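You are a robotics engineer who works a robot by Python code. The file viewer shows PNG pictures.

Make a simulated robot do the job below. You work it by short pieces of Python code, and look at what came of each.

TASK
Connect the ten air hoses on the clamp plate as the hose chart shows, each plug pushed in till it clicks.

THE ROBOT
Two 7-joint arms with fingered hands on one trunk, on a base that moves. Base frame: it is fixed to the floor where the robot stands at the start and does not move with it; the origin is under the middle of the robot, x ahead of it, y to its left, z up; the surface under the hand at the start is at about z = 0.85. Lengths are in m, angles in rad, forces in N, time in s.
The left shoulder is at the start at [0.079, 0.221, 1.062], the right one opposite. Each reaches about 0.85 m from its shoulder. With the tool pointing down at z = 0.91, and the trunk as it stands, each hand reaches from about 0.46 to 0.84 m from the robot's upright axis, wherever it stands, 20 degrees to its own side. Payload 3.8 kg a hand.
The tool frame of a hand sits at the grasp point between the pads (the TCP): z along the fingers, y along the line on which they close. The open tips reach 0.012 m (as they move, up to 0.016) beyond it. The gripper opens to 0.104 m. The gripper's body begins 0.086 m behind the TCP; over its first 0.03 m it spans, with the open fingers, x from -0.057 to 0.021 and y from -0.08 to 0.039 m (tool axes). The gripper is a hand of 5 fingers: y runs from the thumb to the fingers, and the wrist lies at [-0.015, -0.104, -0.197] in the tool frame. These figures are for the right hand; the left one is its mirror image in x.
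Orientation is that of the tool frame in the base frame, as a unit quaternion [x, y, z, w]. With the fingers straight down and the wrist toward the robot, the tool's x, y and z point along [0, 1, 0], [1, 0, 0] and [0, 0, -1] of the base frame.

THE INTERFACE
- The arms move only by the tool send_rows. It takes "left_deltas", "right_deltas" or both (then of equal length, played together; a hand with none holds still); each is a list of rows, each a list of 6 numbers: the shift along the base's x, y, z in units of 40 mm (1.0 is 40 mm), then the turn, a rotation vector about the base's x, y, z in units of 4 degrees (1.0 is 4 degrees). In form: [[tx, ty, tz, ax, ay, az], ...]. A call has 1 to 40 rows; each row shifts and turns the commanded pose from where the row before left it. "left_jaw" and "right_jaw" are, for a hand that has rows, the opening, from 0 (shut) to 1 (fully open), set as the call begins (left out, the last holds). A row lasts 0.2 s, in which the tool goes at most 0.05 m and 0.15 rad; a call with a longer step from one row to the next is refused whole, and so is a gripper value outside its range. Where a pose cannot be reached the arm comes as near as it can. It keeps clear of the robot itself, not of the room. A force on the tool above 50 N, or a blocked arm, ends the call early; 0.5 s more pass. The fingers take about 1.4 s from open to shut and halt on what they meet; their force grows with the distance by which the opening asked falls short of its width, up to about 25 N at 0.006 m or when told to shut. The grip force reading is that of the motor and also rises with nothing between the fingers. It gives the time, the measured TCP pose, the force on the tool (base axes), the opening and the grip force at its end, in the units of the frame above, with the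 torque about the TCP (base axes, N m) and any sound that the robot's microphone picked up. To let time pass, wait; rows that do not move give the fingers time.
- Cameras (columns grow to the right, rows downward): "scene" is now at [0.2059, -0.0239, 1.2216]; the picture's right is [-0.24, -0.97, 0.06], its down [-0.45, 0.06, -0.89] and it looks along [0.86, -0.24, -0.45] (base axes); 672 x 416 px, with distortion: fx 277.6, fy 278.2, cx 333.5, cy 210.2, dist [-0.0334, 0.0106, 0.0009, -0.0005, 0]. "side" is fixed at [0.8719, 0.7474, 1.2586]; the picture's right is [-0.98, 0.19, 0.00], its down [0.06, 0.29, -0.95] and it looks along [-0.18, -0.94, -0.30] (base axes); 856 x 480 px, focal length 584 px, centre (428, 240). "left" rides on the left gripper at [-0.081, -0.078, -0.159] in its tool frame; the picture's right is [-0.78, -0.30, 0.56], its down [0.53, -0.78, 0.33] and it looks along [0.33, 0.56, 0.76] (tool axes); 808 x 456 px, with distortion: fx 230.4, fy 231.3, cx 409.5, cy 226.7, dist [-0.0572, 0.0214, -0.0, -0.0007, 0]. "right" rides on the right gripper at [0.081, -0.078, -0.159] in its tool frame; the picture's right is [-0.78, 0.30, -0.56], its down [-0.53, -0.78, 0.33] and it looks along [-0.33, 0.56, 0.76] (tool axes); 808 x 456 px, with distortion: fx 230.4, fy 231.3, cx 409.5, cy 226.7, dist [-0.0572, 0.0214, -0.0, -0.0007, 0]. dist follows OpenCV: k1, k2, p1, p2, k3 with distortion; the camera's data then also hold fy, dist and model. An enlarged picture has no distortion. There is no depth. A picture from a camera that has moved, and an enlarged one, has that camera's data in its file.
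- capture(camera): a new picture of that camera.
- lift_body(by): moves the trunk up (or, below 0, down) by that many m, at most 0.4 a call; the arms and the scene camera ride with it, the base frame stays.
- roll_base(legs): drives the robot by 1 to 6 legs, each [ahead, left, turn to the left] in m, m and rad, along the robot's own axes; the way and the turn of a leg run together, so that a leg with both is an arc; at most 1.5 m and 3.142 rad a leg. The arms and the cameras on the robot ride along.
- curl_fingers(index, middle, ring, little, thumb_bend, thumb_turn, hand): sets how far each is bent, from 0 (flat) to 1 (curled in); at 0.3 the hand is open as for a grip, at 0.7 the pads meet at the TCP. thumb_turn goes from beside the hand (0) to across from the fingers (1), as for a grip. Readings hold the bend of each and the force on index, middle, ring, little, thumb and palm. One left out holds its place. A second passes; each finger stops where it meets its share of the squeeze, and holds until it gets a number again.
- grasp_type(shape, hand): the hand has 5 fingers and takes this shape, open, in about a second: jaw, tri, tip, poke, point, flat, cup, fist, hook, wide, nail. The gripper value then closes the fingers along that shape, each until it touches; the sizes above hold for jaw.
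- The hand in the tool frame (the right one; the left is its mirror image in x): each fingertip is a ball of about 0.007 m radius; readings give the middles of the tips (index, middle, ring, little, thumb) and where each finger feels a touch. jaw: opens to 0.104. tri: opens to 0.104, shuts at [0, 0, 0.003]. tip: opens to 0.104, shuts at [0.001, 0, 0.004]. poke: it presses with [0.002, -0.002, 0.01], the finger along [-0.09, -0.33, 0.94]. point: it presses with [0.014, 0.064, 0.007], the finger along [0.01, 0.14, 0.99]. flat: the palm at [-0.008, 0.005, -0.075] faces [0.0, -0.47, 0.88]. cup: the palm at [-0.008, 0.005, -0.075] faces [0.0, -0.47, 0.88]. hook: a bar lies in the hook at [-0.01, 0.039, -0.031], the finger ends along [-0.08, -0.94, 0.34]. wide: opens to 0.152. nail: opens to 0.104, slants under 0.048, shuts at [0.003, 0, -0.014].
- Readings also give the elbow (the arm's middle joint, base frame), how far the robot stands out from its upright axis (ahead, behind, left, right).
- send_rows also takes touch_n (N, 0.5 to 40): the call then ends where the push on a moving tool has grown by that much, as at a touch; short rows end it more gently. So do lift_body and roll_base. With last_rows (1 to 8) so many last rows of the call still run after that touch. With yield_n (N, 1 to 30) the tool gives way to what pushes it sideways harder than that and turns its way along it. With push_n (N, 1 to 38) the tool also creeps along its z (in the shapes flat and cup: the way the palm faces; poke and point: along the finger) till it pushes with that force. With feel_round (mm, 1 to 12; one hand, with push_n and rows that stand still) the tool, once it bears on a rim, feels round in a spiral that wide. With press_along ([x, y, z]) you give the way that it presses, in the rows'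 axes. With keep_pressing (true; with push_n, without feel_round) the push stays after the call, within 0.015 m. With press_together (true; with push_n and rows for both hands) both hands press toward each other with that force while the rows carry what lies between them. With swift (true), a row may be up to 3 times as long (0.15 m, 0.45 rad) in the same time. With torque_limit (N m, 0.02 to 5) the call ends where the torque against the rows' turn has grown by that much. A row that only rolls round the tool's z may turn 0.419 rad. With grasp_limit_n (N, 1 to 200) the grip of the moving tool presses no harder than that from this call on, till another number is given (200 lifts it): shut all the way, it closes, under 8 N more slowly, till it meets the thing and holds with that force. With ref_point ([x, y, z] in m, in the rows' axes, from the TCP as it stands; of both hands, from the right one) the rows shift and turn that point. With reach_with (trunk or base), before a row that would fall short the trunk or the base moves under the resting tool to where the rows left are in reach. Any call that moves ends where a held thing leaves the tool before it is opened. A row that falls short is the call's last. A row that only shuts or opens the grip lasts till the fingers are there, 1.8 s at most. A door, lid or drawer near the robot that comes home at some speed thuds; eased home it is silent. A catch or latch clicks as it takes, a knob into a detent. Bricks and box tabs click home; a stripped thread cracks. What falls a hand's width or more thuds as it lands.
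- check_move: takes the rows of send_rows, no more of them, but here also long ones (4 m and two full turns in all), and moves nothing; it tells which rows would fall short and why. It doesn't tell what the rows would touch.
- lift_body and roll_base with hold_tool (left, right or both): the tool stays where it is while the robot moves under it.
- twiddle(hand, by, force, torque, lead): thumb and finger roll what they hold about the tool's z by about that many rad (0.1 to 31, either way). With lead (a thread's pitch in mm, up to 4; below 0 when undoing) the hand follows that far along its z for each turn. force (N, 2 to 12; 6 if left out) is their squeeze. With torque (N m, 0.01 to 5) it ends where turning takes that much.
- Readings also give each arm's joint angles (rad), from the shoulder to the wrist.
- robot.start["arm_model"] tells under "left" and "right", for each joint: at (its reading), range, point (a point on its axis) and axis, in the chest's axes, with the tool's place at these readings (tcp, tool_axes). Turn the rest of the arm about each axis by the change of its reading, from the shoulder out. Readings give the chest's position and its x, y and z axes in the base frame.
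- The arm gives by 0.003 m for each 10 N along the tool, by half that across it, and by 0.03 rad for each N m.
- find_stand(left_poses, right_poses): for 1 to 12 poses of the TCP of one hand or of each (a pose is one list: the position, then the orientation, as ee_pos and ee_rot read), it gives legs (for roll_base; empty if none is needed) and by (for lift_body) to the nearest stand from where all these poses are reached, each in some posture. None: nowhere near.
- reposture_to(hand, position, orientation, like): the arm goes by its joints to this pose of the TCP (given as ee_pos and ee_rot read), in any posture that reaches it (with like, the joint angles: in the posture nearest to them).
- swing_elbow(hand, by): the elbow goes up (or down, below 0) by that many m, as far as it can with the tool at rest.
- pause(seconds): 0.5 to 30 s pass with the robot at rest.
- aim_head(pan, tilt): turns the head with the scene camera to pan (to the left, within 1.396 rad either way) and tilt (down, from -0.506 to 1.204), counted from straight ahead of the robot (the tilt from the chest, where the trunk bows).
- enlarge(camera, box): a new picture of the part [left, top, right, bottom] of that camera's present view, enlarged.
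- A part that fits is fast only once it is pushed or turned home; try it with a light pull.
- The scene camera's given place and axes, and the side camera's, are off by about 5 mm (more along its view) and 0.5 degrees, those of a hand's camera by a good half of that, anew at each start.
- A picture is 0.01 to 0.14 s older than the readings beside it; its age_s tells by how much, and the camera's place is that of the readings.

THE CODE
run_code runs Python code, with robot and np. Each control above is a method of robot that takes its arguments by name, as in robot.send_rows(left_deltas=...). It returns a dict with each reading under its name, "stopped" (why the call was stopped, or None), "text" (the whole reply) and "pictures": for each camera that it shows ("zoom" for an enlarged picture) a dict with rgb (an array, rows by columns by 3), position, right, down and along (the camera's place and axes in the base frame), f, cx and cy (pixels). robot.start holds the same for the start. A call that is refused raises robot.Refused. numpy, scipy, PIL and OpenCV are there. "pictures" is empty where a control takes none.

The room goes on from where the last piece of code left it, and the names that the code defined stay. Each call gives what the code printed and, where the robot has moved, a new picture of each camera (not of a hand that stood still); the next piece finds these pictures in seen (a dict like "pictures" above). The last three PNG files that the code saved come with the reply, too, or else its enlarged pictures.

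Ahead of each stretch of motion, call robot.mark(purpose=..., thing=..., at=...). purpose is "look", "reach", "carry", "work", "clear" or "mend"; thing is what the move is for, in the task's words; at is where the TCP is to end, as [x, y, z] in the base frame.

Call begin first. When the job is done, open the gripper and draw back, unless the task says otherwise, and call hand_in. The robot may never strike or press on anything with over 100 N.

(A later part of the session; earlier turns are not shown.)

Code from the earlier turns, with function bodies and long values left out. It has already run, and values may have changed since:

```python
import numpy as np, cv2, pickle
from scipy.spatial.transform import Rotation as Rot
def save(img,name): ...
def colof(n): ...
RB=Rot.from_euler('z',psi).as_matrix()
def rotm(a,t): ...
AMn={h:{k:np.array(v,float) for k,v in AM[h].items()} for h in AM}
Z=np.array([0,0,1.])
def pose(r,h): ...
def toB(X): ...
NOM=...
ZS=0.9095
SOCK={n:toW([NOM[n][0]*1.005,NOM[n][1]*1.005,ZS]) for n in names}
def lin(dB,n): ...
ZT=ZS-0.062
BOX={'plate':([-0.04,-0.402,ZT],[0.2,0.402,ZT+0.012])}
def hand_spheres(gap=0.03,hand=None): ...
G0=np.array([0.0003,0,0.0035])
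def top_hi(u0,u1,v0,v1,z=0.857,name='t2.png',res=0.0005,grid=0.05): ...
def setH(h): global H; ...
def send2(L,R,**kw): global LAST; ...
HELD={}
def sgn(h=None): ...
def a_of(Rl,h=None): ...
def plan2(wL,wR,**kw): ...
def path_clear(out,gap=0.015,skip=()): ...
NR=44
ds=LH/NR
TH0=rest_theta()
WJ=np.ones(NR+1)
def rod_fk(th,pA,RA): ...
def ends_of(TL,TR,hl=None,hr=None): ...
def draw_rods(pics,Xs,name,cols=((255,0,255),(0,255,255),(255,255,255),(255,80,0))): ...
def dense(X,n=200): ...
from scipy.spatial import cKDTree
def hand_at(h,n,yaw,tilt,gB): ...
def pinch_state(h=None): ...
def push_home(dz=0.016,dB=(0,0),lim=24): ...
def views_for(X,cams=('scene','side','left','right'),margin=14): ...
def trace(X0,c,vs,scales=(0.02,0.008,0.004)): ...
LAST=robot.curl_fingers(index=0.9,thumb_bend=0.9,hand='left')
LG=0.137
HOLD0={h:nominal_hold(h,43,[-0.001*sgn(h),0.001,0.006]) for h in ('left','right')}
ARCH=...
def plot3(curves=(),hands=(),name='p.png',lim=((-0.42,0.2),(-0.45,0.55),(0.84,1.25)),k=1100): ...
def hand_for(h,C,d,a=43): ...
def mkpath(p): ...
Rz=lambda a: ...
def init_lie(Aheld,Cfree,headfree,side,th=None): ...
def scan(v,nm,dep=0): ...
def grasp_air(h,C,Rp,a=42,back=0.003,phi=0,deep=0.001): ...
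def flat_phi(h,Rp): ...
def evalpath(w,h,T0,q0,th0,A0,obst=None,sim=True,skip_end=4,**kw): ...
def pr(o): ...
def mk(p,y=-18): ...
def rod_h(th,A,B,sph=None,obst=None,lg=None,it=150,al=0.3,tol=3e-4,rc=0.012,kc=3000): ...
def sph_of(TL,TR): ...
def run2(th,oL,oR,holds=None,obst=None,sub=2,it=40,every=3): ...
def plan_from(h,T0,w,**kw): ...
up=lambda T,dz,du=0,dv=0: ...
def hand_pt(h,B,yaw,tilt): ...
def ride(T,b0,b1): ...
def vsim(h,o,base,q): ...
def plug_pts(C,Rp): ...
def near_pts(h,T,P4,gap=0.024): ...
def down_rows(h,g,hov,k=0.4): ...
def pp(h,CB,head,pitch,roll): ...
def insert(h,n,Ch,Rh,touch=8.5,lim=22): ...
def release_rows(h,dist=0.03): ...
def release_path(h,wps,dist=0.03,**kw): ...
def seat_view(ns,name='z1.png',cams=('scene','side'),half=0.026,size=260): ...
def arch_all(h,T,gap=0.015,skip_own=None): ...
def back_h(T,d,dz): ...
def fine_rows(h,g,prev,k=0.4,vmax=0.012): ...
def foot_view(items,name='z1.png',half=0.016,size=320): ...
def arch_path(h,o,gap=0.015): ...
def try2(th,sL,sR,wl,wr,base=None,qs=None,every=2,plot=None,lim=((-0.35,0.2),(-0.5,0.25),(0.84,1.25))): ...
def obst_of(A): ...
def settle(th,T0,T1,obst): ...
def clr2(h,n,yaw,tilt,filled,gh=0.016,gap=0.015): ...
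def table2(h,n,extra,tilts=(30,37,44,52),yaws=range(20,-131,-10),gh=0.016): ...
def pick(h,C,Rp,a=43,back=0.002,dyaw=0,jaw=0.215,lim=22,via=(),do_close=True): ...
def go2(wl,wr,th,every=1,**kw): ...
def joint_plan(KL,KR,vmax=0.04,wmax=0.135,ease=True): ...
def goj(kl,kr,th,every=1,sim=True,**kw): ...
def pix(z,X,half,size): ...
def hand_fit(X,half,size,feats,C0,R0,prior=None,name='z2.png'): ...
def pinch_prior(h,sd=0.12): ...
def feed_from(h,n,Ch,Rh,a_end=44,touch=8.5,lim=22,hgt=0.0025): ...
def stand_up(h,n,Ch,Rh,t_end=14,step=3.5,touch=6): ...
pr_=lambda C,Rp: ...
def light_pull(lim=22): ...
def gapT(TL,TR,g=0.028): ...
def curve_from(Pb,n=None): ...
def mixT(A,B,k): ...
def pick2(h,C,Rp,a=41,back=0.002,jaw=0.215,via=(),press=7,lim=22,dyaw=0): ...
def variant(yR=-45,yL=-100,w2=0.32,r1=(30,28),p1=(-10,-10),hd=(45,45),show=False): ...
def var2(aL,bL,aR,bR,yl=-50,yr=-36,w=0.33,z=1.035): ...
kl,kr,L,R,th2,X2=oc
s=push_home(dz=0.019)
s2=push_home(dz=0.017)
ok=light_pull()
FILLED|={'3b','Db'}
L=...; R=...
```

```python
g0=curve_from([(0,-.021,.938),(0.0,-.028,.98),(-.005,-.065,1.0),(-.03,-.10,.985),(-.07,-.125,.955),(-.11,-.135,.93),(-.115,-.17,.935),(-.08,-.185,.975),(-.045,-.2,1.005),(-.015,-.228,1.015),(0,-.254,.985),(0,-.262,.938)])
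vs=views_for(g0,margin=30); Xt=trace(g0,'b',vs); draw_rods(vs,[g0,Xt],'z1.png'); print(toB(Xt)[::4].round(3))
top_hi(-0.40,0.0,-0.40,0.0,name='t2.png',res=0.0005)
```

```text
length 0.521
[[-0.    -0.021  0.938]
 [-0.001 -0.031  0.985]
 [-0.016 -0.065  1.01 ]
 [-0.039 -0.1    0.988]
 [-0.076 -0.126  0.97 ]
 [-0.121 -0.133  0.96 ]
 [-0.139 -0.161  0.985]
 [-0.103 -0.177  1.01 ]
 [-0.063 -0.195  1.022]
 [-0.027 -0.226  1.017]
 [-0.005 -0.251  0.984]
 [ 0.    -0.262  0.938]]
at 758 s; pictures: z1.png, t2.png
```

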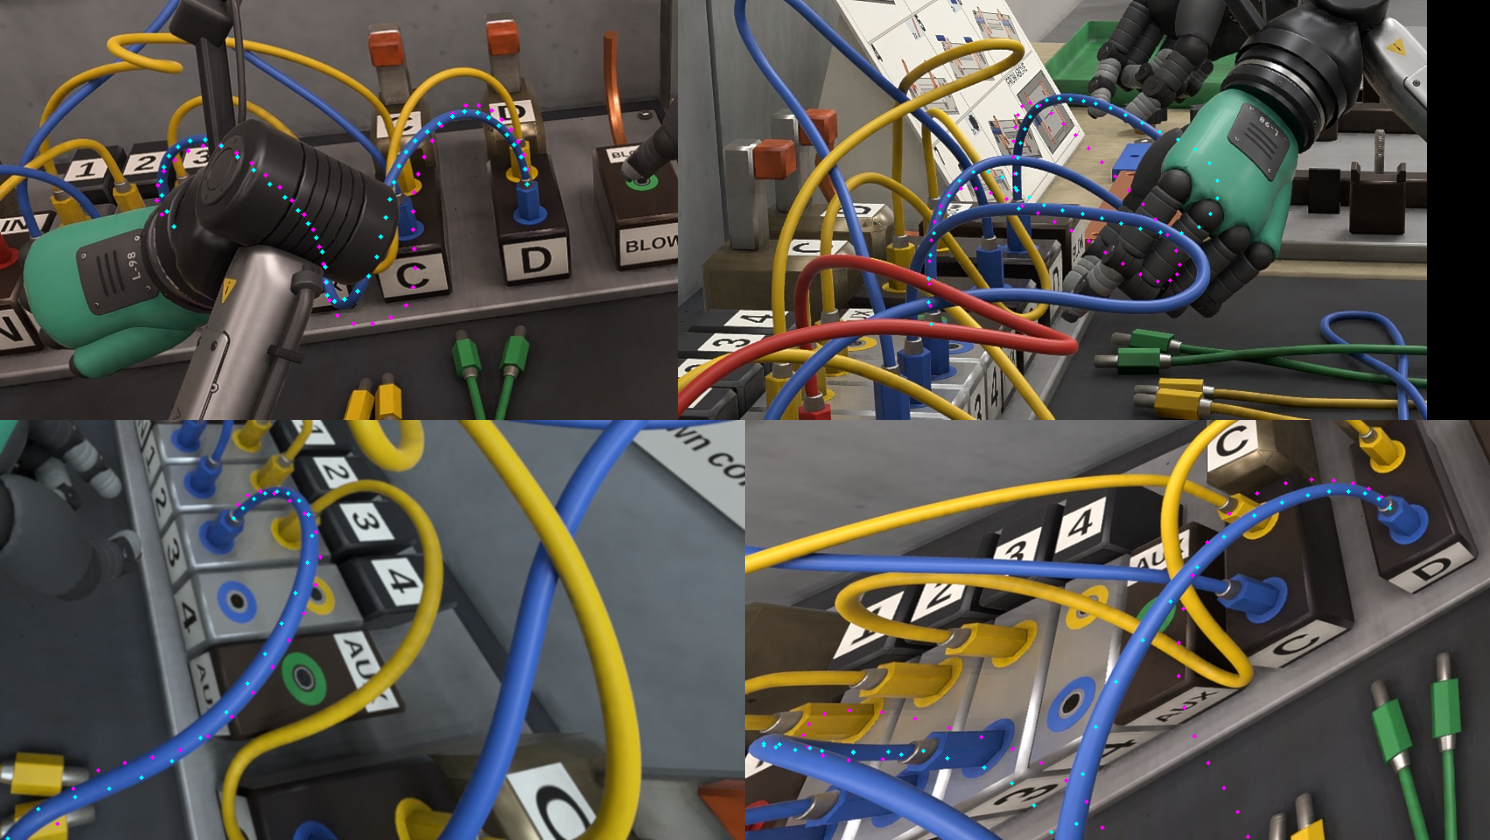

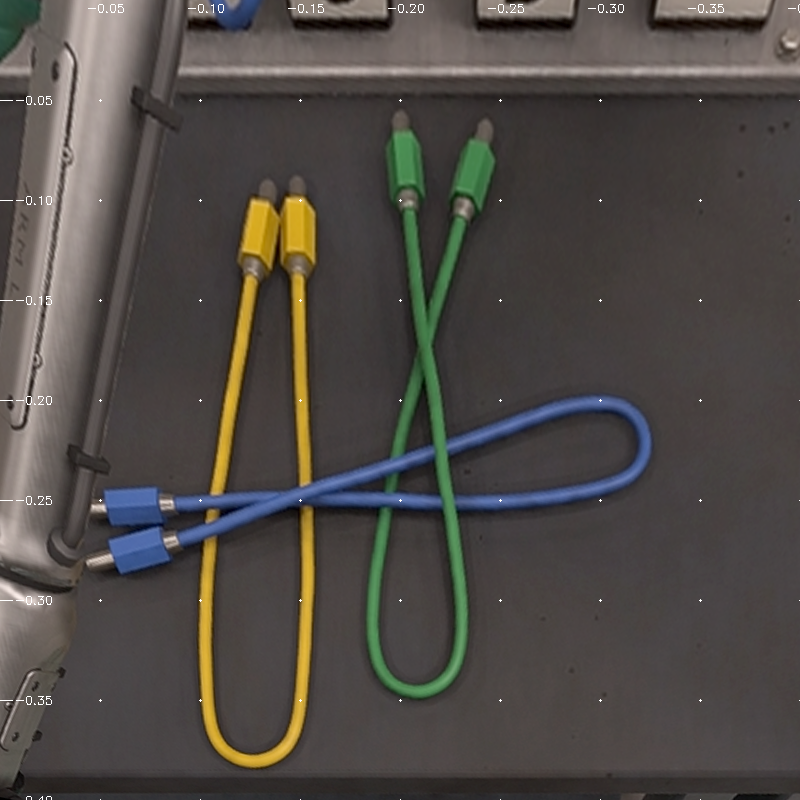

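```python
ARCH['3b']=Xt; obst=obst_of(ARCH)
HELD['left']=HOLD0['left']; HELD['right']=HOLD0['right']
T3=(30,37,44,52)
table2('right','4b',[],tilts=T3); table2('right','4b',['4y'],tilts=T3); table2('right','4y',[],tilts=T3); table2('right','4y',['4b'],tilts=T3)
table2('left','Bb',[],tilts=T3); table2('left','Bb',['By'],tilts=T3); table2('left','By',[],tilts=T3); table2('left','By',['Bb'],tilts=T3)
table2('left','AUX',['4b','4y'],tilts=T3)
for h,n,ys in (('right','4b',range(-10,-121,-15)),('right','4y',range(-10,-121,-15)),('left','Bb',range(10,-121,-15)),('left','By',range(10,-121,-15))):
    for y in ys: print(h,n,y,arch_all(h,hand_at(h,n,y,44,[0,0,0.03])))
plot3([],[],name='p.png',lim=((-0.3,0.15),(-0.42,0.42),(0.84,1.15)),k=1300)
```

```text
R 4b with []
        20   10    0  -10  -20  -30  -40  -50  -60  -70  -80  -90 -100 -110 -120 -130
  30     8    8    8    8    8    8    8    8    8    8    7    4    2    1    2    3
  37     8    8    8    8    8    8    8    8    8    8    8    5    2    0   -0   -0
  44     8    8    8    4    7    8    8    8    8    8    8    5    2   -1   -2   -3
  52    -0   -0   -4   -4    1    1    1    8    8    8    8    6    2   -2   -4   -7
R 4b with ['4y']
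        20   10    0  -10  -20  -30  -40  -50  -60  -70  -80  -90 -100 -110 -120 -130
  30     6    8    8    8    8    8    8    8    8    8    7    4    2    1    2    3
  37     6    8    8    8    8    8    8    8    8    8    8    5    2    0   -0   -0
  44     6    8    8    4    7    8    8    8    8    8    8    5    2   -1   -2   -3
  52    -0   -0   -4   -4    1    1    1    8    8    8    8    6    2   -2   -4   -7
R 4y with []
        20   10    0  -10  -20  -30  -40  -50  -60  -70  -80  -90 -100 -110 -120 -130
  30     8    8    8    8    8    8    8    8    8    8    7    4    2    1    1   -4
  37     5    8    8    8    8    8    8    8    8    8    8    5    2    0   -4   -7
  44     0    2    7    4    7    8    8    8    8    8    8    5    2   -1   -8  -11
  52    -3   -8   -4   -4    1   -0   -0   -0   -0   -0   -0   -0   -0   -2  -10  -11
R 4y with ['4b']
        20   10    0  -10  -20  -30  -40  -50  -60  -70  -80  -90 -100 -110 -120 -130
  30     8    8    8    8    8    8    8    8    8    8    2   -2   -3   -4   -7   -4
  37     5    8    8    8    8    8    8    8    8    5   -2   -4   -5   -7  -10   -7
  44     0    2    7    4    7    8    7    7    8    2   -5   -8   -8  -10  -10  -11
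  52    -3   -8   -4   -4    1   -0   -0   -0   -0   -0   -9  -10  -10  -12  -14  -11
L Bb with []
        20   10    0  -10  -20  -30  -40  -50  -60  -70  -80  -90 -100 -110 -120 -130
  30     8    8    8    8    8    8    8    8    8    8    8    8    8    8    8    8
  37     8    8    8    1    2    8    8    8    8    8    8    8    8    8    8    8
  44     2    7    6   -8   -3    8    8    8    8    8    8    8    8    8    8    8
  52    -8    1   -0  -12   -7    0    2    8    8    8    8    8    8    8    8    8
L Bb with ['By']
        20   10    0  -10  -20  -30  -40  -50  -60  -70  -80  -90 -100 -110 -120 -130
  30     6    8    8    8    8    8    8    8    8    8    8    8    8    8    8    8
  37     6    8    8    1    2    8    8    8    8    8    8    8    8    8    8    8
  44     2    7    6   -8   -3    8    8    8    8    8    8    8    8    8    8    8
  52    -8    1   -0  -12   -7    0    2    8    8    8    8    8    8    8    8    8
L By with []
        20   10    0  -10  -20  -30  -40  -50  -60  -70  -80  -90 -100 -110 -120 -130
  30     3    3    3    4    6    8    8    8    8    8    8    8    8    8    8    8
  37    -1   -4    3    1    2    8    8    8    8    8    8    8    8    8    8    8
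  44    -6   -6    1   -8   -3    8    3    4    8    8    8    8    8    8    8    8
  52   -10  -10   -2  -12   -7   -3   -6   -3    8    6    2   -0   -0   -0   -0    3
L By with ['Bb']
        20   10    0  -10  -20  -30  -40  -50  -60  -70  -80  -90 -100 -110 -120 -130
  30     3    3    3    4    6    8    8    8    8    8    2   -2   -3   -4   -7   -2
  37    -1   -4    3    1    2    8    8    8    8    5   -2   -4   -5   -7  -10   -3
  44    -6   -6    1   -8   -3    8    3    4    8    2   -5   -8   -8  -10  -10   -5
  52   -10  -10   -2  -12   -7   -3   -6   -3    3    0   -9  -10  -10  -12  -14   -6
L AUX with ['4b', '4y']
        20   10    0  -10  -20  -30  -40  -50  -60  -70  -80  -90 -100 -110 -120 -130
  30    -5   -7   -7    0   -1   -3   -5   -6   -7   -5   -2   -1    3    8    8    8
  37    -8  -11   -8   -3   -4   -9  -10  -11  -12   -4   -6   -3    3    8    8    8
  44    -9  -12  -10   -6   -6  -11  -12  -13  -11   -6   -9   -3    4    8    8    8
  52   -13  -15  -10   -8   -8  -13  -14  -16  -13   -8   -9   -4    3    8    8    7
right 4b -10 {'1b': (-0.014, 'palmT'), '1y': (0.009, 'idxE'), '3y': (-0.01, 'idx2'), '3b': (-0.016, 'th2')}
right 4b -25 {'1b': (-0.007, 'idxE'), '1y': (0.019, 'idxE'), '3y': (-0.006, 'mid2'), '3b': (-0.007, 'th2')}
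right 4b -40 {'1b': (0.005, 'idxE'), '3y': (0.003, 'mid2'), '3b': (0.002, 'palm0')}
right 4b -55 {'3y': (0.01, 'mid2'), '3b': (-0.005, 'palmT')}
right 4b -70 {'3b': (-0.007, 'ring2')}
right 4b -85 {'3b': (-0.007, 'mid2')}
right 4b -100 {'Ab': (0.005, 'wrist0'), '3b': (-0.004, 'idx2')}
right 4b -115 {'Ab': (-0.016, 'wrist0'), '3b': (-0.001, 'th1')}
right 4y -10 {'1b': (-0.012, 'palmE'), '1y': (-0.024, 'palm0'), '3y': (-0.006, 'th2'), '3b': (-0.002, 'wrist0')}
right 4y -25 {'1b': (-0.023, 'palm0'), '1y': (-0.017, 'palmT'), '3y': (-0.004, 'ringT'), '3b': (0.011, 'wrist0')}
right 4y -40 {'1b': (-0.019, 'palmT'), '1y': (-0.001, 'palmT'), '3y': (-0.001, 'lit0'), '3b': (0.001, 'thE')}
right 4y -55 {'1b': (-0.011, 'palmT'), '1y': (0.004, 'cam0'), '3y': (-0.007, 'lit2'), '3b': (-0.012, 'palm0')}
right 4y -70 {'1b': (-0.001, 'idxE'), '1y': (0.003, 'wrist0'), '3y': (-0.007, 'mid2'), '3b': (-0.018, 'palmT')}
right 4y -85 {'1b': (0.008, 'idxE'), '1y': (0.01, 'palmE'), '3y': (-0.009, 'idx2'), '3b': (-0.017, 'palm0')}
right 4y -100 {'1y': (0.013, 'palm0'), 'Ab': (-0.004, 'wrist0'), '3y': (0.003, 'idx2'), '3b': (-0.019, 'palmT')}
right 4y -115 {'1b': (0.009, 'wristT'), '1y': (0.014, 'palm0'), 'Ay': (0.014, 'wristT'), 'Ab': (-0.016, 'wristT'), '3y': (0.001, 'th1'), '3b': (-0.012, 'palmT')}
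left Bb 10 {'Ay': (-0.007, 'ringE'), 'Ab': (-0.018, 'thE'), 'IN': (-0.03, 'wristT')}
left Bb -5 {'Ay': (-0.01, 'idx2'), 'Ab': (-0.01, 'thE'), 'IN': (-0.03, 'wristT')}
left Bb -20 {'Ay': (-0.005, 'idx2'), 'Ab': (-0.01, 'ringE'), 'IN': (-0.033, 'wristT')}
left Bb -35 {'Ay': (-0.012, 'th1'), 'Ab': (-0.009, 'midE'), 'IN': (-0.023, 'wristT')}
left Bb -50 {'Ay': (-0.009, 'th1'), 'Ab': (-0.008, 'idxE'), 'IN': (-0.023, 'palmE')}
left Bb -65 {'Ay': (0.001, 'th1'), 'Ab': (-0.019, 'palmE'), 'IN': (-0.021, 'palm0')}
left Bb -80 {'Ay': (-0.008, 'midT'), 'Ab': (-0.028, 'palmE'), 'IN': (-0.017, 'palmT')}
left Bb -95 {'Ay': (-0.005, 'lit0'), 'Ab': (-0.023, 'wrist0'), 'IN': (-0.004, 'palmT')}
left Bb -110 {'Ay': (-0.006, 'lit2'), 'Ab': (-0.033, 'wristT'), 'IN': (0.002, 'idxE')}
left By 10 {'Ay': (-0.018, 'th2'), 'IN': (-0.021, 'wrist0')}
left By -5 {'Ay': (-0.016, 'th2'), 'Ab': (0.009, 'palmE'), 'IN': (-0.03, 'wrist0')}
left By -20 {'Ay': (-0.017, 'th2'), 'Ab': (-0.006, 'palmE'), 'IN': (-0.027, 'wrist0')}
left By -35 {'Ay': (-0.013, 'th2'), 'Ab': (-0.017, 'palm0'), 'IN': (-0.007, 'wristT')}
left By -50 {'Ay': (-0.006, 'thE'), 'Ab': (-0.024, 'wristT'), 'IN': (-0.03, 'wristT')}
left By -65 {'Ay': (-0.012, 'idx2'), 'Ab': (-0.02, 'palmE'), 'IN': (-0.027, 'palmE')}
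left By -80 {'Ay': (-0.012, 'idx2'), 'Ab': (-0.002, 'palmT'), 'IN': (-0.019, 'palm0')}
left By -95 {'Ay': (-0.012, 'idx2'), 'Ab': (-0.013, 'wrist0'), 'IN': (-0.015, 'palm0')}
left By -110 {'1y': (0.01, 'wristE'), 'Ay': (-0.007, 'ringE'), 'Ab': (-0.014, 'wrist0'), 'IN': (-0.016, 'thE')}
at 758 s; pictures: p.png
```

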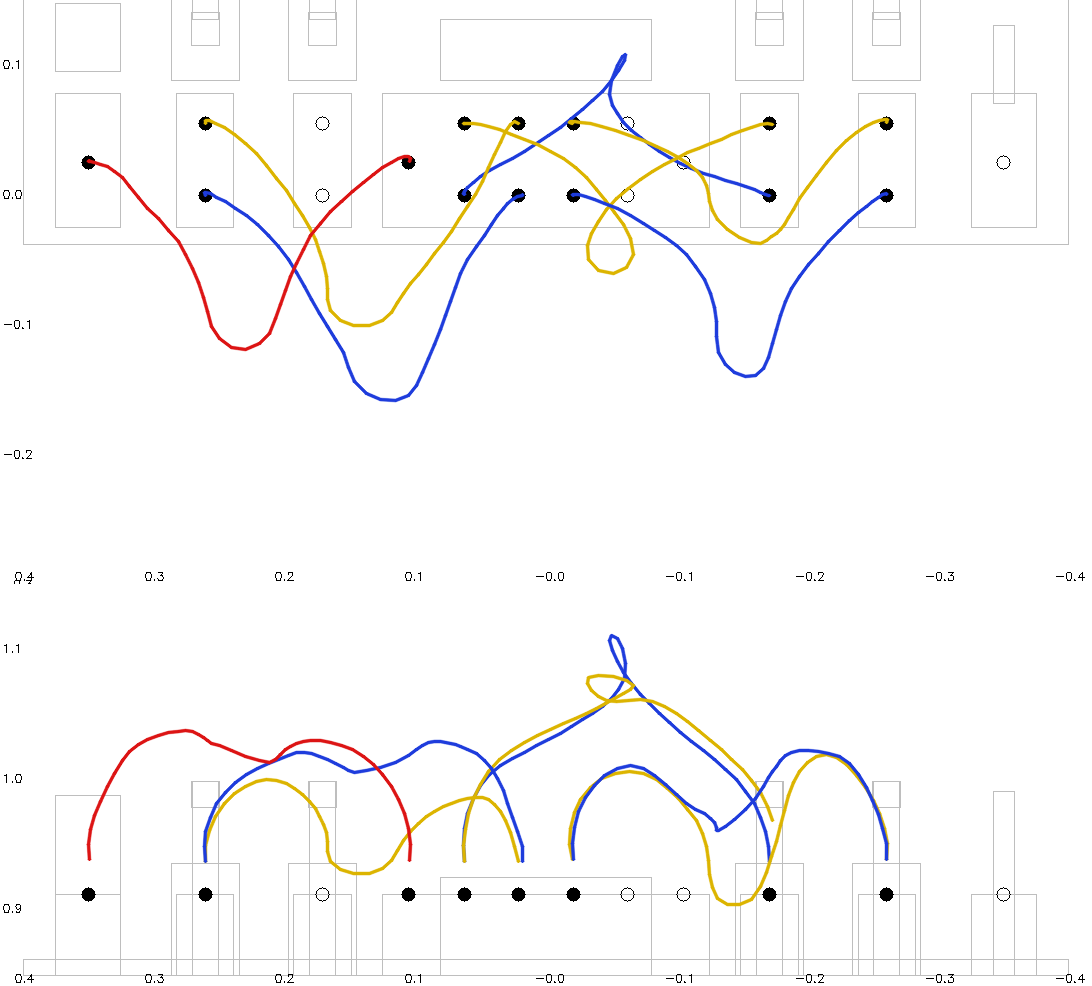

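```python
import time
print(NR,ds,LG,len(ARCH['3b']),np.linalg.norm(TH0,axis=1).round(2),WJ.round(2))
S,N=hand_spheres(0.015,'right'); print(len(S)); print({k:np.round(v,3).tolist() for k,v in BOX.items()})
```

```text
44 0.011954545454545456 0.137 45 [0.   0.   0.   0.   0.   0.   0.   0.   0.   0.   0.   0.   0.   0.   0.   0.   0.   0.   0.   0.27 0.52 0.52 0.52 0.52 0.52 0.27 0.   0.   0.   0.   0.
 0.   0.   0.   0.   0.   0.   0.   0.   0.   0.   0.   0.   0.   0.  ] [2. 1. 1. 1. 1. 1. 1. 1. 1. 1. 1. 1. 1. 1. 1. 1. 1. 1. 1. 1. 1. 1. 1. 1. 1. 1. 1. 1. 1. 1. 1. 1. 1. 1. 1. 1. 1. 1. 1. 1. 1. 1. 1. 1. 2.]
66
{'plate': [[-0.038, -0.402, 0.849], [0.215, 0.402, 0.861]], 'AIR': [[-0.025, 0.327, 0.849], [0.078, 0.377, 0.911]], 'A': [[-0.025, 0.24, 0.849], [0.078, 0.284, 0.911]], 'B': [[-0.025, 0.15, 0.849], [0.078, 0.194, 0.911]], 'valves': [[-0.025, -0.126, 0.849], [0.078, 0.126, 0.911]], 'C': [[-0.025, -0.194, 0.849], [0.078, -0.15, 0.911]], 'D': [[-0.025, -0.284, 0.849], [0.078, -0.24, 0.911]], 'BLOW': [[-0.025, -0.377, 0.849], [0.078, -0.327, 0.911]], 'sol': [[0.088, -0.081, 0.849], [0.135, 0.081, 0.924]], 'bodyA': [[0.088, 0.236, 0.849], [0.155, 0.288, 0.935]], 'armA': [[0.135, 0.252, 0.849], [0.16, 0.272, 0.998]], 'padA': [[0.115, 0.251, 0.978], [0.14, 0.273, 0.998]], 'bodyB': [[0.088, 0.146, 0.849], [0.155, 0.198, 0.935]], 'armB': [[0.135, 0.162, 0.849], [0.16, 0.182, 0.998]], 'padB': [[0.115, 0.161, 0.978], [0.14, 0.183, 0.998]], 'bodyC': [[0.088, -0.198, 0.849], [0.155, -0.146, 0.935]], 'armC': [[0.135, -0.182, 0.849], [0.16, -0.162, 0.998]], 'padC': [[0.115, -0.183, 0.978], [0.14, -0.161, 0.998]], 'bodyD': [[0.088, -0.288, 0.849], [0.155, -0.236, 0.935]], 'armD': [[0.135, -0.272, 0.849], [0.16, -0.252, 0.998]], 'padD': [[0.115, -0.273, 0.978], [0.14, -0.251, 0.998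]], 'reg': [[0.095, 0.327, 0.849], [0.147, 0.377, 0.987]], 'noz': [[0.07, -0.36, 0.849], [0.13, -0.344, 0.99]], 'wall': [[0.25, -1.0, 0.8], [0.3, 1.0, 2.0]], 'tray': [[-0.345, 0.447, 0.8], [-0.04, 0.68, 0.905]], 'nozz': [[-0.165, 0.468, 0.8], [0.03, 0.68, 0.955]], 'fixplate': [[-0.357, -0.9, 0.8], [-0.103, -0.455, 0.864]], 'fixblock': [[-0.25, -0.512, 0.8], [-0.198, -0.482, 0.905]], 'fixpin': [[-0.24, -0.545, 0.8], [-0.17, -0.528, 0.925]], 'fixbar': [[-0.335, -0.62, 0.8], [-0.11, -0.563, 0.915]], 'bars': [[-0.095, -0.67, 0.8], [-0.005, -0.446, 0.868]]}
at 758 s; pictures: none, as the robot has not moved
```

```python
from scipy.optimize import nnls
from scipy.linalg import cho_factor, cho_solve, solve_triangular
def minrot(a,b):
    v=np.cross(a,b); s=np.linalg.norm(v); return np.eye(3) if s<1e-9 else Rot.from_rotvec(v/s*np.arctan2(s,a@b)).as_matrix()
def rod_from_trace(X):
    D=dense(X,600); c=np.r_[0,np.cumsum(np.linalg.norm(np.diff(D,axis=0),axis=1))]; Y=np.array([np.interp(np.linspace(0,c[-1],NR+1),c,D[:,k]) for k in range(3)]).T
    t=np.diff(Y,axis=0); t/=np.linalg.norm(t,axis=1)[:,None]; RA=np.eye(3); R_=RA; th=[]
    for d in list(t)+[-Z]:
        Rn=minrot(R_[:,2],d)@R_; th.append(Rot.from_matrix(R_.T@Rn).as_rotvec()); R_=Rn
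    th=np.array(th); Xf,Rs=rod_fk(th,Y[0],RA)
    return dict(th=th,rest=th.copy(),A=(Y[0],RA),B=(Xf[-1],Rs[-1]),w=0.0,X0=Xf,X=Xf)
def held_rod(th,A,B): return dict(th=th.copy(),rest=TH0,A=A,B=B,w=ds/LG**3,X=rod_fk(th,*A)[0])
KK=(np.array([1,1,0.8])[None]*WJ[:,None]/ds).ravel(); FR=np.arange(4)/4+0.125
_SPH={}
def hand_sph(h,T,gap=0.015,plug=None):
    key=(h,round(gap,3))
    if key not in _SPH:
        S,N=hand_spheres(gap,h); o=[];g=[];k=0
        for i in range(len(S)):
            o.append(S[i]); g.append(k)
            if N[i].endswith('E'): k+=1
            else: o.append((S[i]+S[i+1])/2); g.append(k)
        _SPH[key]=(np.array(o),np.array(g))
    S,g=_SPH[key]; out=np.c_[T[0]+S[:,:3]@T[1].T,S[:,3],g+(0 if h=='left' else 20)]
    if plug is not None:
        Cl,Rl=plug; s=np.array([-0.017,-0.012,-0.006,0,0.006,0.012,0.018,0.024]); r=np.array([.005,.008,.008,.008,.008,.008,.004,.004])
        out=np.vstack([out,np.c_[T[0]+(Cl+s[:,None]*Rl[:,2])@T[1].T,r,np.full(8,(15 if h=='left' else 35))]])
    return out
GN=['idx','mid','ring','lit','th','palmI','palmL','wrist','cam']+['?']*6+['PLUG']+['?']*4
def gname(g): g=int(g); return 'fix' if g>=40 else ('L' if g<20 else 'R')+GN[g%20]
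def fixed_sph():
    return np.array([np.r_[SOCK[n]+Z*z,0.008,40+i] for i,n in enumerate(sorted(FILLED)) for z in (0.006,0.012,0.018)])
def mstep(rods,sph,its=6,al=0.45,maxd=0.0025):
    ks=list(rods); nv=3*(NR+1); info={}
    for it in range(its):
        D=[];G=[];AX=[];XS=[];rows=[];cs=[];tags=[]
        for k in ks:
            r=rods[k]; X,Rs=rod_fk(r['th'],*r['A']); r['X']=X; r['Rs']=Rs; Rm=Rs@Rot.from_rotvec(-r['th']/2).as_matrix(); ax=Rm.transpose(0,2,1).reshape(-1,3); Xr=np.repeat(X,3,0)
            g=KK*(r['th']-r['rest']).ravel()
            if r['w']:
                mid=(X[1:]+X[:-1])/2; F=np.zeros((NR,3)); F[:,2]=-r['w']; Fc=np.vstack([np.cumsum(F[::-1],0)[::-1],np.zeros(3)]); Mc=np.vstack([np.cumsum(np.cross(mid,F)[::-1],0)[::-1],np.zeros(3)])
                g=g-(np.repeat(Mc-np.cross(X,Fc),3,0)*ax).sum(1)
            G.append(g); AX.append(ax); XS.append(Xr); D.append((X[:-1,None]+np.diff(X,axis=0)[:,None]*FR[None,:,None]).reshape(-1,3))
        P=np.vstack(D); rid=np.repeat(np.arange(len(ks)),4*NR); sid=np.tile(np.repeat(np.arange(NR),4),len(ks))
        def jrow(i,n):
            a=rid[i]; v=np.zeros(nv*len(ks)); m=3*(sid[i]+1); v[a*nv:a*nv+m]=(AX[a][:m]*np.cross(P[i]-XS[a][:m],n)).sum(1); return v
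        tr=cKDTree(P); pr=tr.query_pairs(0.0105,output_type='ndarray'); i,j=pr.T
        ok=((rid[i]!=rid[j])|(abs(sid[i]-sid[j])>4)); i,j=i[ok],j[ok]; d=np.linalg.norm(P[i]-P[j],axis=1); o=np.argsort(d); seen=set()
        for q in o:
            key=(rid[i[q]],sid[i[q]]//2,rid[j[q]],sid[j[q]]//2)
            if key in seen: continue
            seen.add(key); n=(P[i[q]]-P[j[q]])/(d[q]+1e-9); rows.append(jrow(i[q],n)-jrow(j[q],n)); cs.append(d[q]-0.0065); tags.append((ks[rid[i[q]]],ks[rid[j[q]]],n))
        if len(sph):
            ls=tr.query_ball_point(sph[:,:3],sph[:,3]+0.0075); si=np.repeat(np.arange(len(sph)),[len(l) for l in ls]); pi_=np.array([x for l in ls for x in l],int)
            if len(pi_):
                ok=(sid[pi_]>=2)&(sid[pi_]<NR-2); si,pi_=si[ok],pi_[ok]; dv=P[pi_]-sph[si,:3]; dn=np.linalg.norm(dv,axis=1); gp=dn-sph[si,3]-0.003; seen=set()
                for q in np.argsort(gp):
                    key=(rid[pi_[q]],sid[pi_[q]],sph[si[q],4])
                    if key in seen: continue
                    seen.add(key); n=dv[q]/(dn[q]+1e-9); rows.append(jrow(pi_[q],n)); cs.append(gp[q]); tags.append((ks[rid[pi_[q]]],gname(sph[si[q],4]),n))
        b=toB(P[1::4]); fl=np.where((b[:,0]>-0.026)&(b[:,0]<0.14)&(b[:,2]>ZS-0.004),ZS,ZT)+0.003
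        for q in np.where(b[:,2]<fl+0.004)[0]: rows.append(jrow(q*4+1,Z)); cs.append(b[q,2]-fl[q]); tags.append((ks[rid[q*4+1]],'floor',Z))
        Je=np.zeros((6*len(ks),nv*len(ks))); ce=np.zeros(6*len(ks))
        for a,k in enumerate(ks):
            r=rods[k]; Je[6*a:6*a+6,a*nv:(a+1)*nv]=np.r_[np.cross(AX[a],r['X'][-1]-XS[a]).T,AX[a].T]; ce[6*a:6*a+6]=np.r_[r['X'][-1]-r['B'][0],Rot.from_matrix(r['Rs'][-1]@r['B'][1].T).as_rotvec()]
        Ki=np.tile(al/KK,len(ks)); g=np.concatenate(G); Se=cho_factor((Je*Ki)@Je.T)
        proj_=lambda V:Ki*(V-cho_solve(Se,(Je*Ki)@V.T).T@Je)
        d0=-proj_(g); 
        def disp(d):
            return max(np.abs(np.cumsum(np.cross(np.cumsum(AX[a]*d[a*nv:(a+1)*nv,None],0)[2:-3:3],np.diff(rods[k]['X'],axis=0)),0)).max() for a,k in enumerate(ks))
        de=-Ki*(Je.T@cho_solve(Se,ce)); d=d0+de; lam=np.zeros(len(rows))
        if rows:
            Jc=np.array(rows); W=proj_(Jc); S=Jc@W.T+np.eye(len(rows))*2e-6; c=np.array(cs); c=np.where(c<0,np.maximum(c,-0.003),c); Lc=np.linalg.cholesky(S)
            lam=nnls(Lc.T,solve_triangular(Lc,-(c+Jc@d),lower=True),maxiter=2000)[0]; d=d+lam@W
        m=disp(d); d*=min(1,maxd/(m+1e-12))
        for a,k in enumerate(ks): rods[k]['th']=rods[k]['th']+d[a*nv:(a+1)*nv].reshape(-1,3)
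        if m<1e-4: break
    con={}
    for (a,b_,n),l in zip(tags,lam):
        if l>1 and b_!='floor': con[(a,b_)]=con.get((a,b_),0)+l
    return con,m
def end_mom(r):
    X,Rs=rod_fk(r['th'],*r['A']); mom=(KK*(r['th']-r['rest']).ravel()).reshape(-1,3); return Rs[0]@mom[0],Rs[-1]@mom[-1]
def loops(keys): return {k:rod_from_trace(ARCH[k]) for k in keys}
t0=time.time(); RD=loops(list(ARCH)); con,m=mstep(RD,fixed_sph(),its=10); print(con,m,time.time()-t0,{k:round(float(np.abs(r['X']-r['X0']).max()),4) for k,r in RD.items()})
```

```text
{('1y', '1y'): np.float64(35.262613293630764), ('1b', '1y'): np.float64(3.568435999347088)} 0.0032699894922451605 0.2436509132385254 {'1b': 0.0014, '1y': 0.0024, 'Ay': 0.0, 'Ab': 0.0002, 'IN': 0.0003, '3y': 0.0029, '3b': 0.0}
at 758 s; pictures: none, as the robot has not moved
```

```python
import copy
def pivot_hold(h,hold,da):
    Q=rotm([0,1,0],-sgn(h)*np.radians(da)); g=G0*[sgn(h),1,1]; return g+Q@(hold[0]-g),Q@hold[1]
class St: pass
def new_state(TL,TR,th,keys,holds=None):
    s=St(); s.T={'left':TL,'right':TR}; s.hold=dict(holds or HOLD0); s.fix={'left':None,'right':None}; s.gap={'left':0.012,'right':0.012}; s.rods=loops(keys); s.on={'left':True,'right':True}; s.extra=[]
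    if th is not None: s.rods['new']=held_rod(th,*ends_of(TL,TR,s.hold['left'],s.hold['right']))
    return s
def st_ends(s):
    TL,hl=s.fix['left'] or (s.T['left'],s.hold['left']); TR,hr=s.fix['right'] or (s.T['right'],s.hold['right']); return ends_of(TL,TR,hl,hr)
def st_sph(s):
    o=[fixed_sph()]+s.extra
    for h in ('left','right'):
        if s.on[h]: o.append(hand_sph(h,s.T[h],s.gap[h],s.hold[h] if ('new' in s.rods and s.fix[h] is None) else None))
    return np.vstack(o)
def st_run(s,kl,kr,step=0.004,my0=9,piv=True,log=4,its=3,end=25,quiet=False):
    s=copy.deepcopy(s); n=max(len(kl),len(kr)); kl=list(kl) or [s.T['left']]; kr=list(kr) or [s.T['right']]; kl+=[kl[-1]]*(n-len(kl)); kr+=[kr[-1]]*(n-len(kr))
    o=joint_plan([s.T['left']]+kl,[s.T['right']]+kr,vmax=step,wmax=step/0.16,ease=False); N_=len(o[0][1]); mx={}; tr=[]; s.snap=[]
    for i in range(N_+end//3):
        j=min(i,N_-1); s.T={'left':(o[0][1][j],o[0][2][j]),'right':(o[1][1][j],o[1][2][j])}
        if 'new' in s.rods: s.rods['new']['A'],s.rods['new']['B']=st_ends(s)
        con,m=mstep(s.rods,st_sph(s),its=its,maxd=0.004)
        for k,v in con.items():
            if v>mx.get(k,(0,))[0]: mx[k]=(int(v),i)
        if 'new' in s.rods:
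            mA,mB=end_mom(s.rods['new']); my={'left':mA@s.T['left'][1][:,1],'right':mB@s.T['right'][1][:,1]}; s.m={'left':mA@s.T['left'][1],'right':mB@s.T['right'][1]}
            for h in my:
                if piv and s.fix[h] is None and abs(my[h])>my0: s.hold[h]=pivot_hold(h,s.hold[h],np.clip(0.5*(my[h]-np.sign(my[h])*my0),-2,2))
            tr.append([my['left'],my['right'],a_of(s.hold['left'][1],'left'),a_of(s.hold['right'][1],'right')])
        if i%max(1,N_//4)==0: s.snap.append((dict(s.T),{k:r['X'].copy() for k,r in s.rods.items()}))
    s.con=con; s.mx=mx
    if not quiet:
        if tr:
            tr=np.array(tr); k=max(1,len(tr)//10)
            for c,h in enumerate(('left','right')):
                if s.fix[h] is None: print('   %s my'%h[0].upper(),tr[::k,c].round().astype(int).tolist(),'end m',s.m[h].round().astype(int).tolist(),'a %.0f'%tr[-1,2+c])
        print('   n',N_,'max',{a+'-'+b:v for (a,b),v in mx.items() if v[0]>40}); print('   end',{a+'-'+b:int(v) for (a,b),v in con.items() if v>10},'shift',{k:round(float(np.linalg.norm(r['X']-r['X0'],axis=1).max()),2) for k,r in s.rods.items() if 'X0' in r})
    return s
def st_plot(ss,name='p.png',lim=((-0.28,0.16),(-0.3,0.4),(0.85,1.2)),k=800):
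    cols=[]
    for s in ss:
        T,Xs=(s.T,{kk:r['X'] for kk,r in s.rods.items()}) if isinstance(s,St) else s; ims=[]
        for (ax,ay,az,sg) in ((1,0,2,1),(1,2,0,-1)):
            W_=int((lim[ax][1]-lim[ax][0])*k); H_=int((lim[ay][1]-lim[ay][0])*k); im=np.full((H_,W_,3),255,np.uint8); px=lambda b:(int((lim[ax][1]-b[ax])*k),int((lim[ay][1]-b[ay])*k))
            for nm,(lo,hi) in BOX.items():
                if nm!='wall': cv2.rectangle(im,px(lo),px(hi),(200,200,200),1)
            for n in NOM: cv2.circle(im,px([NOM[n][0],NOM[n][1],ZS]),5,(0,0,0),-1 if n in FILLED else 1)
            items=[]; COL={'b':(30,60,220),'y':(220,180,0),'r':(220,20,20),'w':(220,0,220)}
            for h in T:
                for q in hand_sph(h,T[h],0.015): b=toB(q[:3]); items.append((sg*b[az],b,q[3],(150,215,215) if h=='left' else (170,220,150),1))
            for kk,X in Xs.items():
                for b in toB(dense(X,180)): items.append((sg*b[az],b,0.003,COL[colof(kk)],0))
            for _,b,r,c,e in sorted(items,key=lambda x:x[0]):
                cv2.circle(im,px(b),max(2,int(r*k)),c,-1,cv2.LINE_AA)
                if e: cv2.circle(im,px(b),max(2,int(r*k)),tuple(int(x*0.85) for x in c),1,cv2.LINE_AA)
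            ims.append(im)
        cols.append(np.vstack(ims))
    rows_=[np.hstack(cols[i:i+3]) for i in range(0,len(cols),3)]; W_=rows_[0].shape[1]
    save(np.vstack([np.pad(r_,((0,0),(0,W_-r_.shape[1]),(0,0)),constant_values=255) for r_ in rows_]),name)
def hp(h,u,v,z,yaw,tilt=44): return hand_pt(h,[u,v,z],yaw,tilt)
# start: both plugs pin-down in front of the loops
sh=0.30
T0L,T0R=hp('left',-0.115,-0.055,1.005,-50,40),hp('right',-0.10,-0.355,1.005,-36,40)
HOLD48={h:pivot_hold(h,HOLD0[h],48-a_of(HOLD0[h][1],h)) for h in HOLD0}; print([a_of(HOLD48[h][1],h) for h in HOLD48])
def shiftT(T,du=0,dv=0,dz=0): return (T[0]+RB@np.array([du,dv,dz]),T[1])
s=new_state(shiftT(T0L,-0.12,0.27,0.03),shiftT(T0R,-0.12,0.27,0.03),th2,[],HOLD48); t0=time.time()
sF=st_run(s,[hp('left',-0.22,0.21,1.06,-50,42)],[hp('right',-0.21,-0.05,1.0,-55,42)]); print(time.time()-t0)
sF.rods.update(loops(list(ARCH))); st_plot([sF],lim=((-0.42,0.16),(-0.3,0.4),(0.85,1.25)))
```

```text
[np.float64(48.0), np.float64(48.0)]
   L my [4, 4, 4, 4, 4, 4, 4, 4, 4, 4, 4, 4] end m [-6, 4, 14] a 48
   R my [6, 5, 4, 3, 2, 1, 1, 0, -1, 0, 0, 0] end m [4, 0, 11] a 48
   n 16 max {}
   end {} shift {}
0.1431291103363037
at 758 s; pictures: p.png
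```

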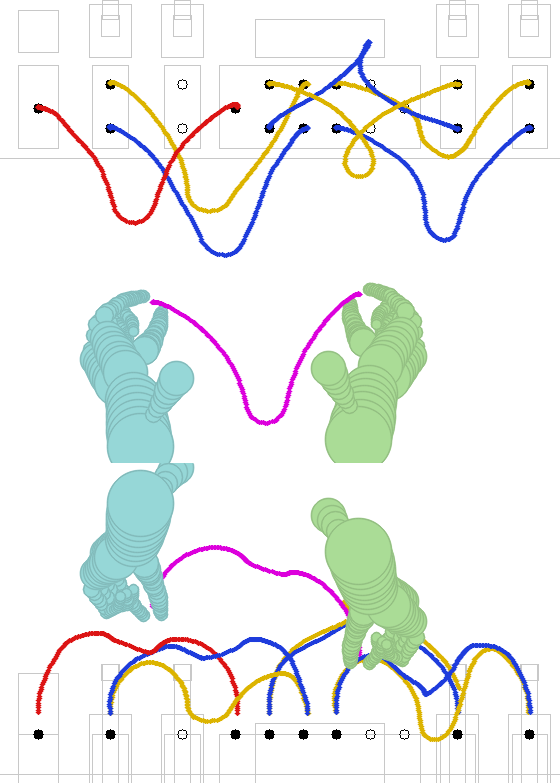

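```python
t0=time.time(); res={}
for n,uu in (('4b',0.0),('4y',0.055)):
  for yaw in (-45,-65,-85):
    print(n,yaw)
    kr=[hp('right',-0.13,-0.045,0.962,yaw),hp('right',-0.04,-0.055,0.955,yaw),hp('right',uu,-0.063,0.953,yaw)]
    kl=[hp('left',-0.18,0.19,1.07,-50),hp('left',-0.11,0.185,1.07,-50),hp('left',-0.07,0.18,1.07,-50)]
    res[n,yaw]=st_run(sF,kl,kr)
print(time.time()-t0); st_plot(list(res.values()))
```

```text
4b -45
   L my [4, 5, 6, 7, 8, 9, 9, 9, 9, 9, 9] end m [-5, 9, 14] a 52
   R my [-1, -1, -1, -1, -2, -2, -2, -2, -2, -1, -1] end m [3, -1, 10] a 48
   n 56 max {'3b-Rmid': (119, 52), '3b-Ridx': (331, 57)}
   end {'1y-1y': 35, '3b-Ridx': 204, '3b-Rmid': 87} shift {'1b': 0.0, '1y': 0.0, 'Ay': 0.0, 'Ab': 0.0, 'IN': 0.0, '3y': 0.01, '3b': 0.06}
4b -65
   L my [4, 5, 6, 7, 8, 8, 8, 9, 9, 9, 9] end m [-5, 9, 14] a 50
   R my [-1, -2, -3, -4, -5, -5, -5, -5, -5, -5, -5] end m [4, -5, 10] a 48
   n 56 max {'3b-Ridx': (282, 58)}
   end {'1y-1y': 35, '3b-Ridx': 214} shift {'1b': 0.0, '1y': 0.0, 'Ay': 0.0, 'Ab': 0.0, 'IN': 0.0, '3y': 0.0, '3b': 0.04}
4b -85
   L my [4, 5, 6, 6, 7, 7, 8, 8, 9, 9, 9, 9] end m [-7, 9, 15] a 48
   R my [-1, -3, -5, -6, -7, -8, -8, -8, -8, -8, -8, -8] end m [5, -8, 10] a 48
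   n 59 max {'new-Rwrist': (70, 40), '3b-Ridx': (153, 63)}
   end {'1y-1y': 35, '3b-Ridx': 146, 'new-Rwrist': 60} shift {'1b': 0.0, '1y': 0.0, 'Ay': 0.0, 'Ab': 0.0, 'IN': 0.0, '3y': 0.0, '3b': 0.02}
4y -45
   L my [4, 5, 7, 8, 8, 9, 9, 10, 10, 11, 11, 11] end m [-1, 11, 14] a 72
   R my [-1, -1, -1, -1, -2, -2, -2, -2, -2, -4, -9, -9] end m [5, -9, 11] a 48
   n 70 max {'3b-Rmid': (92, 55), '3b-Ridx': (556, 63), '3y-3b': (141, 75), '1b-Ridx': (175, 66), '3y-Rmid': (148, 77), 'new-3b': (211, 69), '1y-Ridx': (118, 69), '1b-Rmid': (137, 74), '3b-RpalmL': (48, 73), '3y-Ridx': (155, 69)}
   end {'new-3b': 137, '3y-3b': 126, '1y-1y': 17, '3b-Ridx': 408, '1b-Rmid': 136, '1b-Ridx': 122, '1y-Ridx': 114, '3y-Rmid': 148, '3b-RpalmL': 42} shift {'1b': 0.08, '1y': 0.01, 'Ay': 0.0, 'Ab': 0.0, 'IN': 0.0, '3y': 0.04, '3b': 0.15}
4y -65
   L my [4, 5, 7, 7, 8, 8, 9, 10, 10, 11, 11] end m [-1, 11, 15] a 72
   R my [-1, -2, -3, -5, -5, -5, -5, -5, -5, -12, -7] end m [7, -8, 9] a 36
   n 69 max {'3b-Ridx': (784, 68), 'new-3b': (422, 65), '3y-Ridx': (172, 76), '1b-Ridx': (123, 76)}
   end {'1y-1y': 35, 'new-3b': 79, '3b-Ridx': 508, '3y-Ridx': 172, '1b-Ridx': 123, 'new-Rwrist': 18} shift {'1b': 0.04, '1y': 0.01, 'Ay': 0.0, 'Ab': 0.0, 'IN': 0.0, '3y': 0.03, '3b': 0.11}
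4y -85
   L my [4, 5, 6, 7, 7, 8, 9, 10, 12, 14, 13] end m [3, 13, 14] a 91
   R my [-1, -3, -6, -7, -8, -8, -8, -8, -11, -10, -9] end m [8, -9, 8] a 38
   n 73 max {'new-Rwrist': (75, 62), '3b-Ridx': (321, 67), 'new-3b': (411, 75), '3b-Rth': (281, 68), 'new-Rth': (320, 75), '3y-Ridx': (106, 72), '3b-RpalmI': (138, 80)}
   end {'new-3b': 368, '1y-1y': 38, 'new-Rth': 296, '3b-RpalmI': 138, '3y-Ridx': 101, '3b-Ridx': 22} shift {'1b': 0.0, '1y': 0.0, 'Ay': 0.0, 'Ab': 0.0, 'IN': 0.0, '3y': 0.01, '3b': 0.12}
21.0676167011261
at 758 s; pictures: p.png
```

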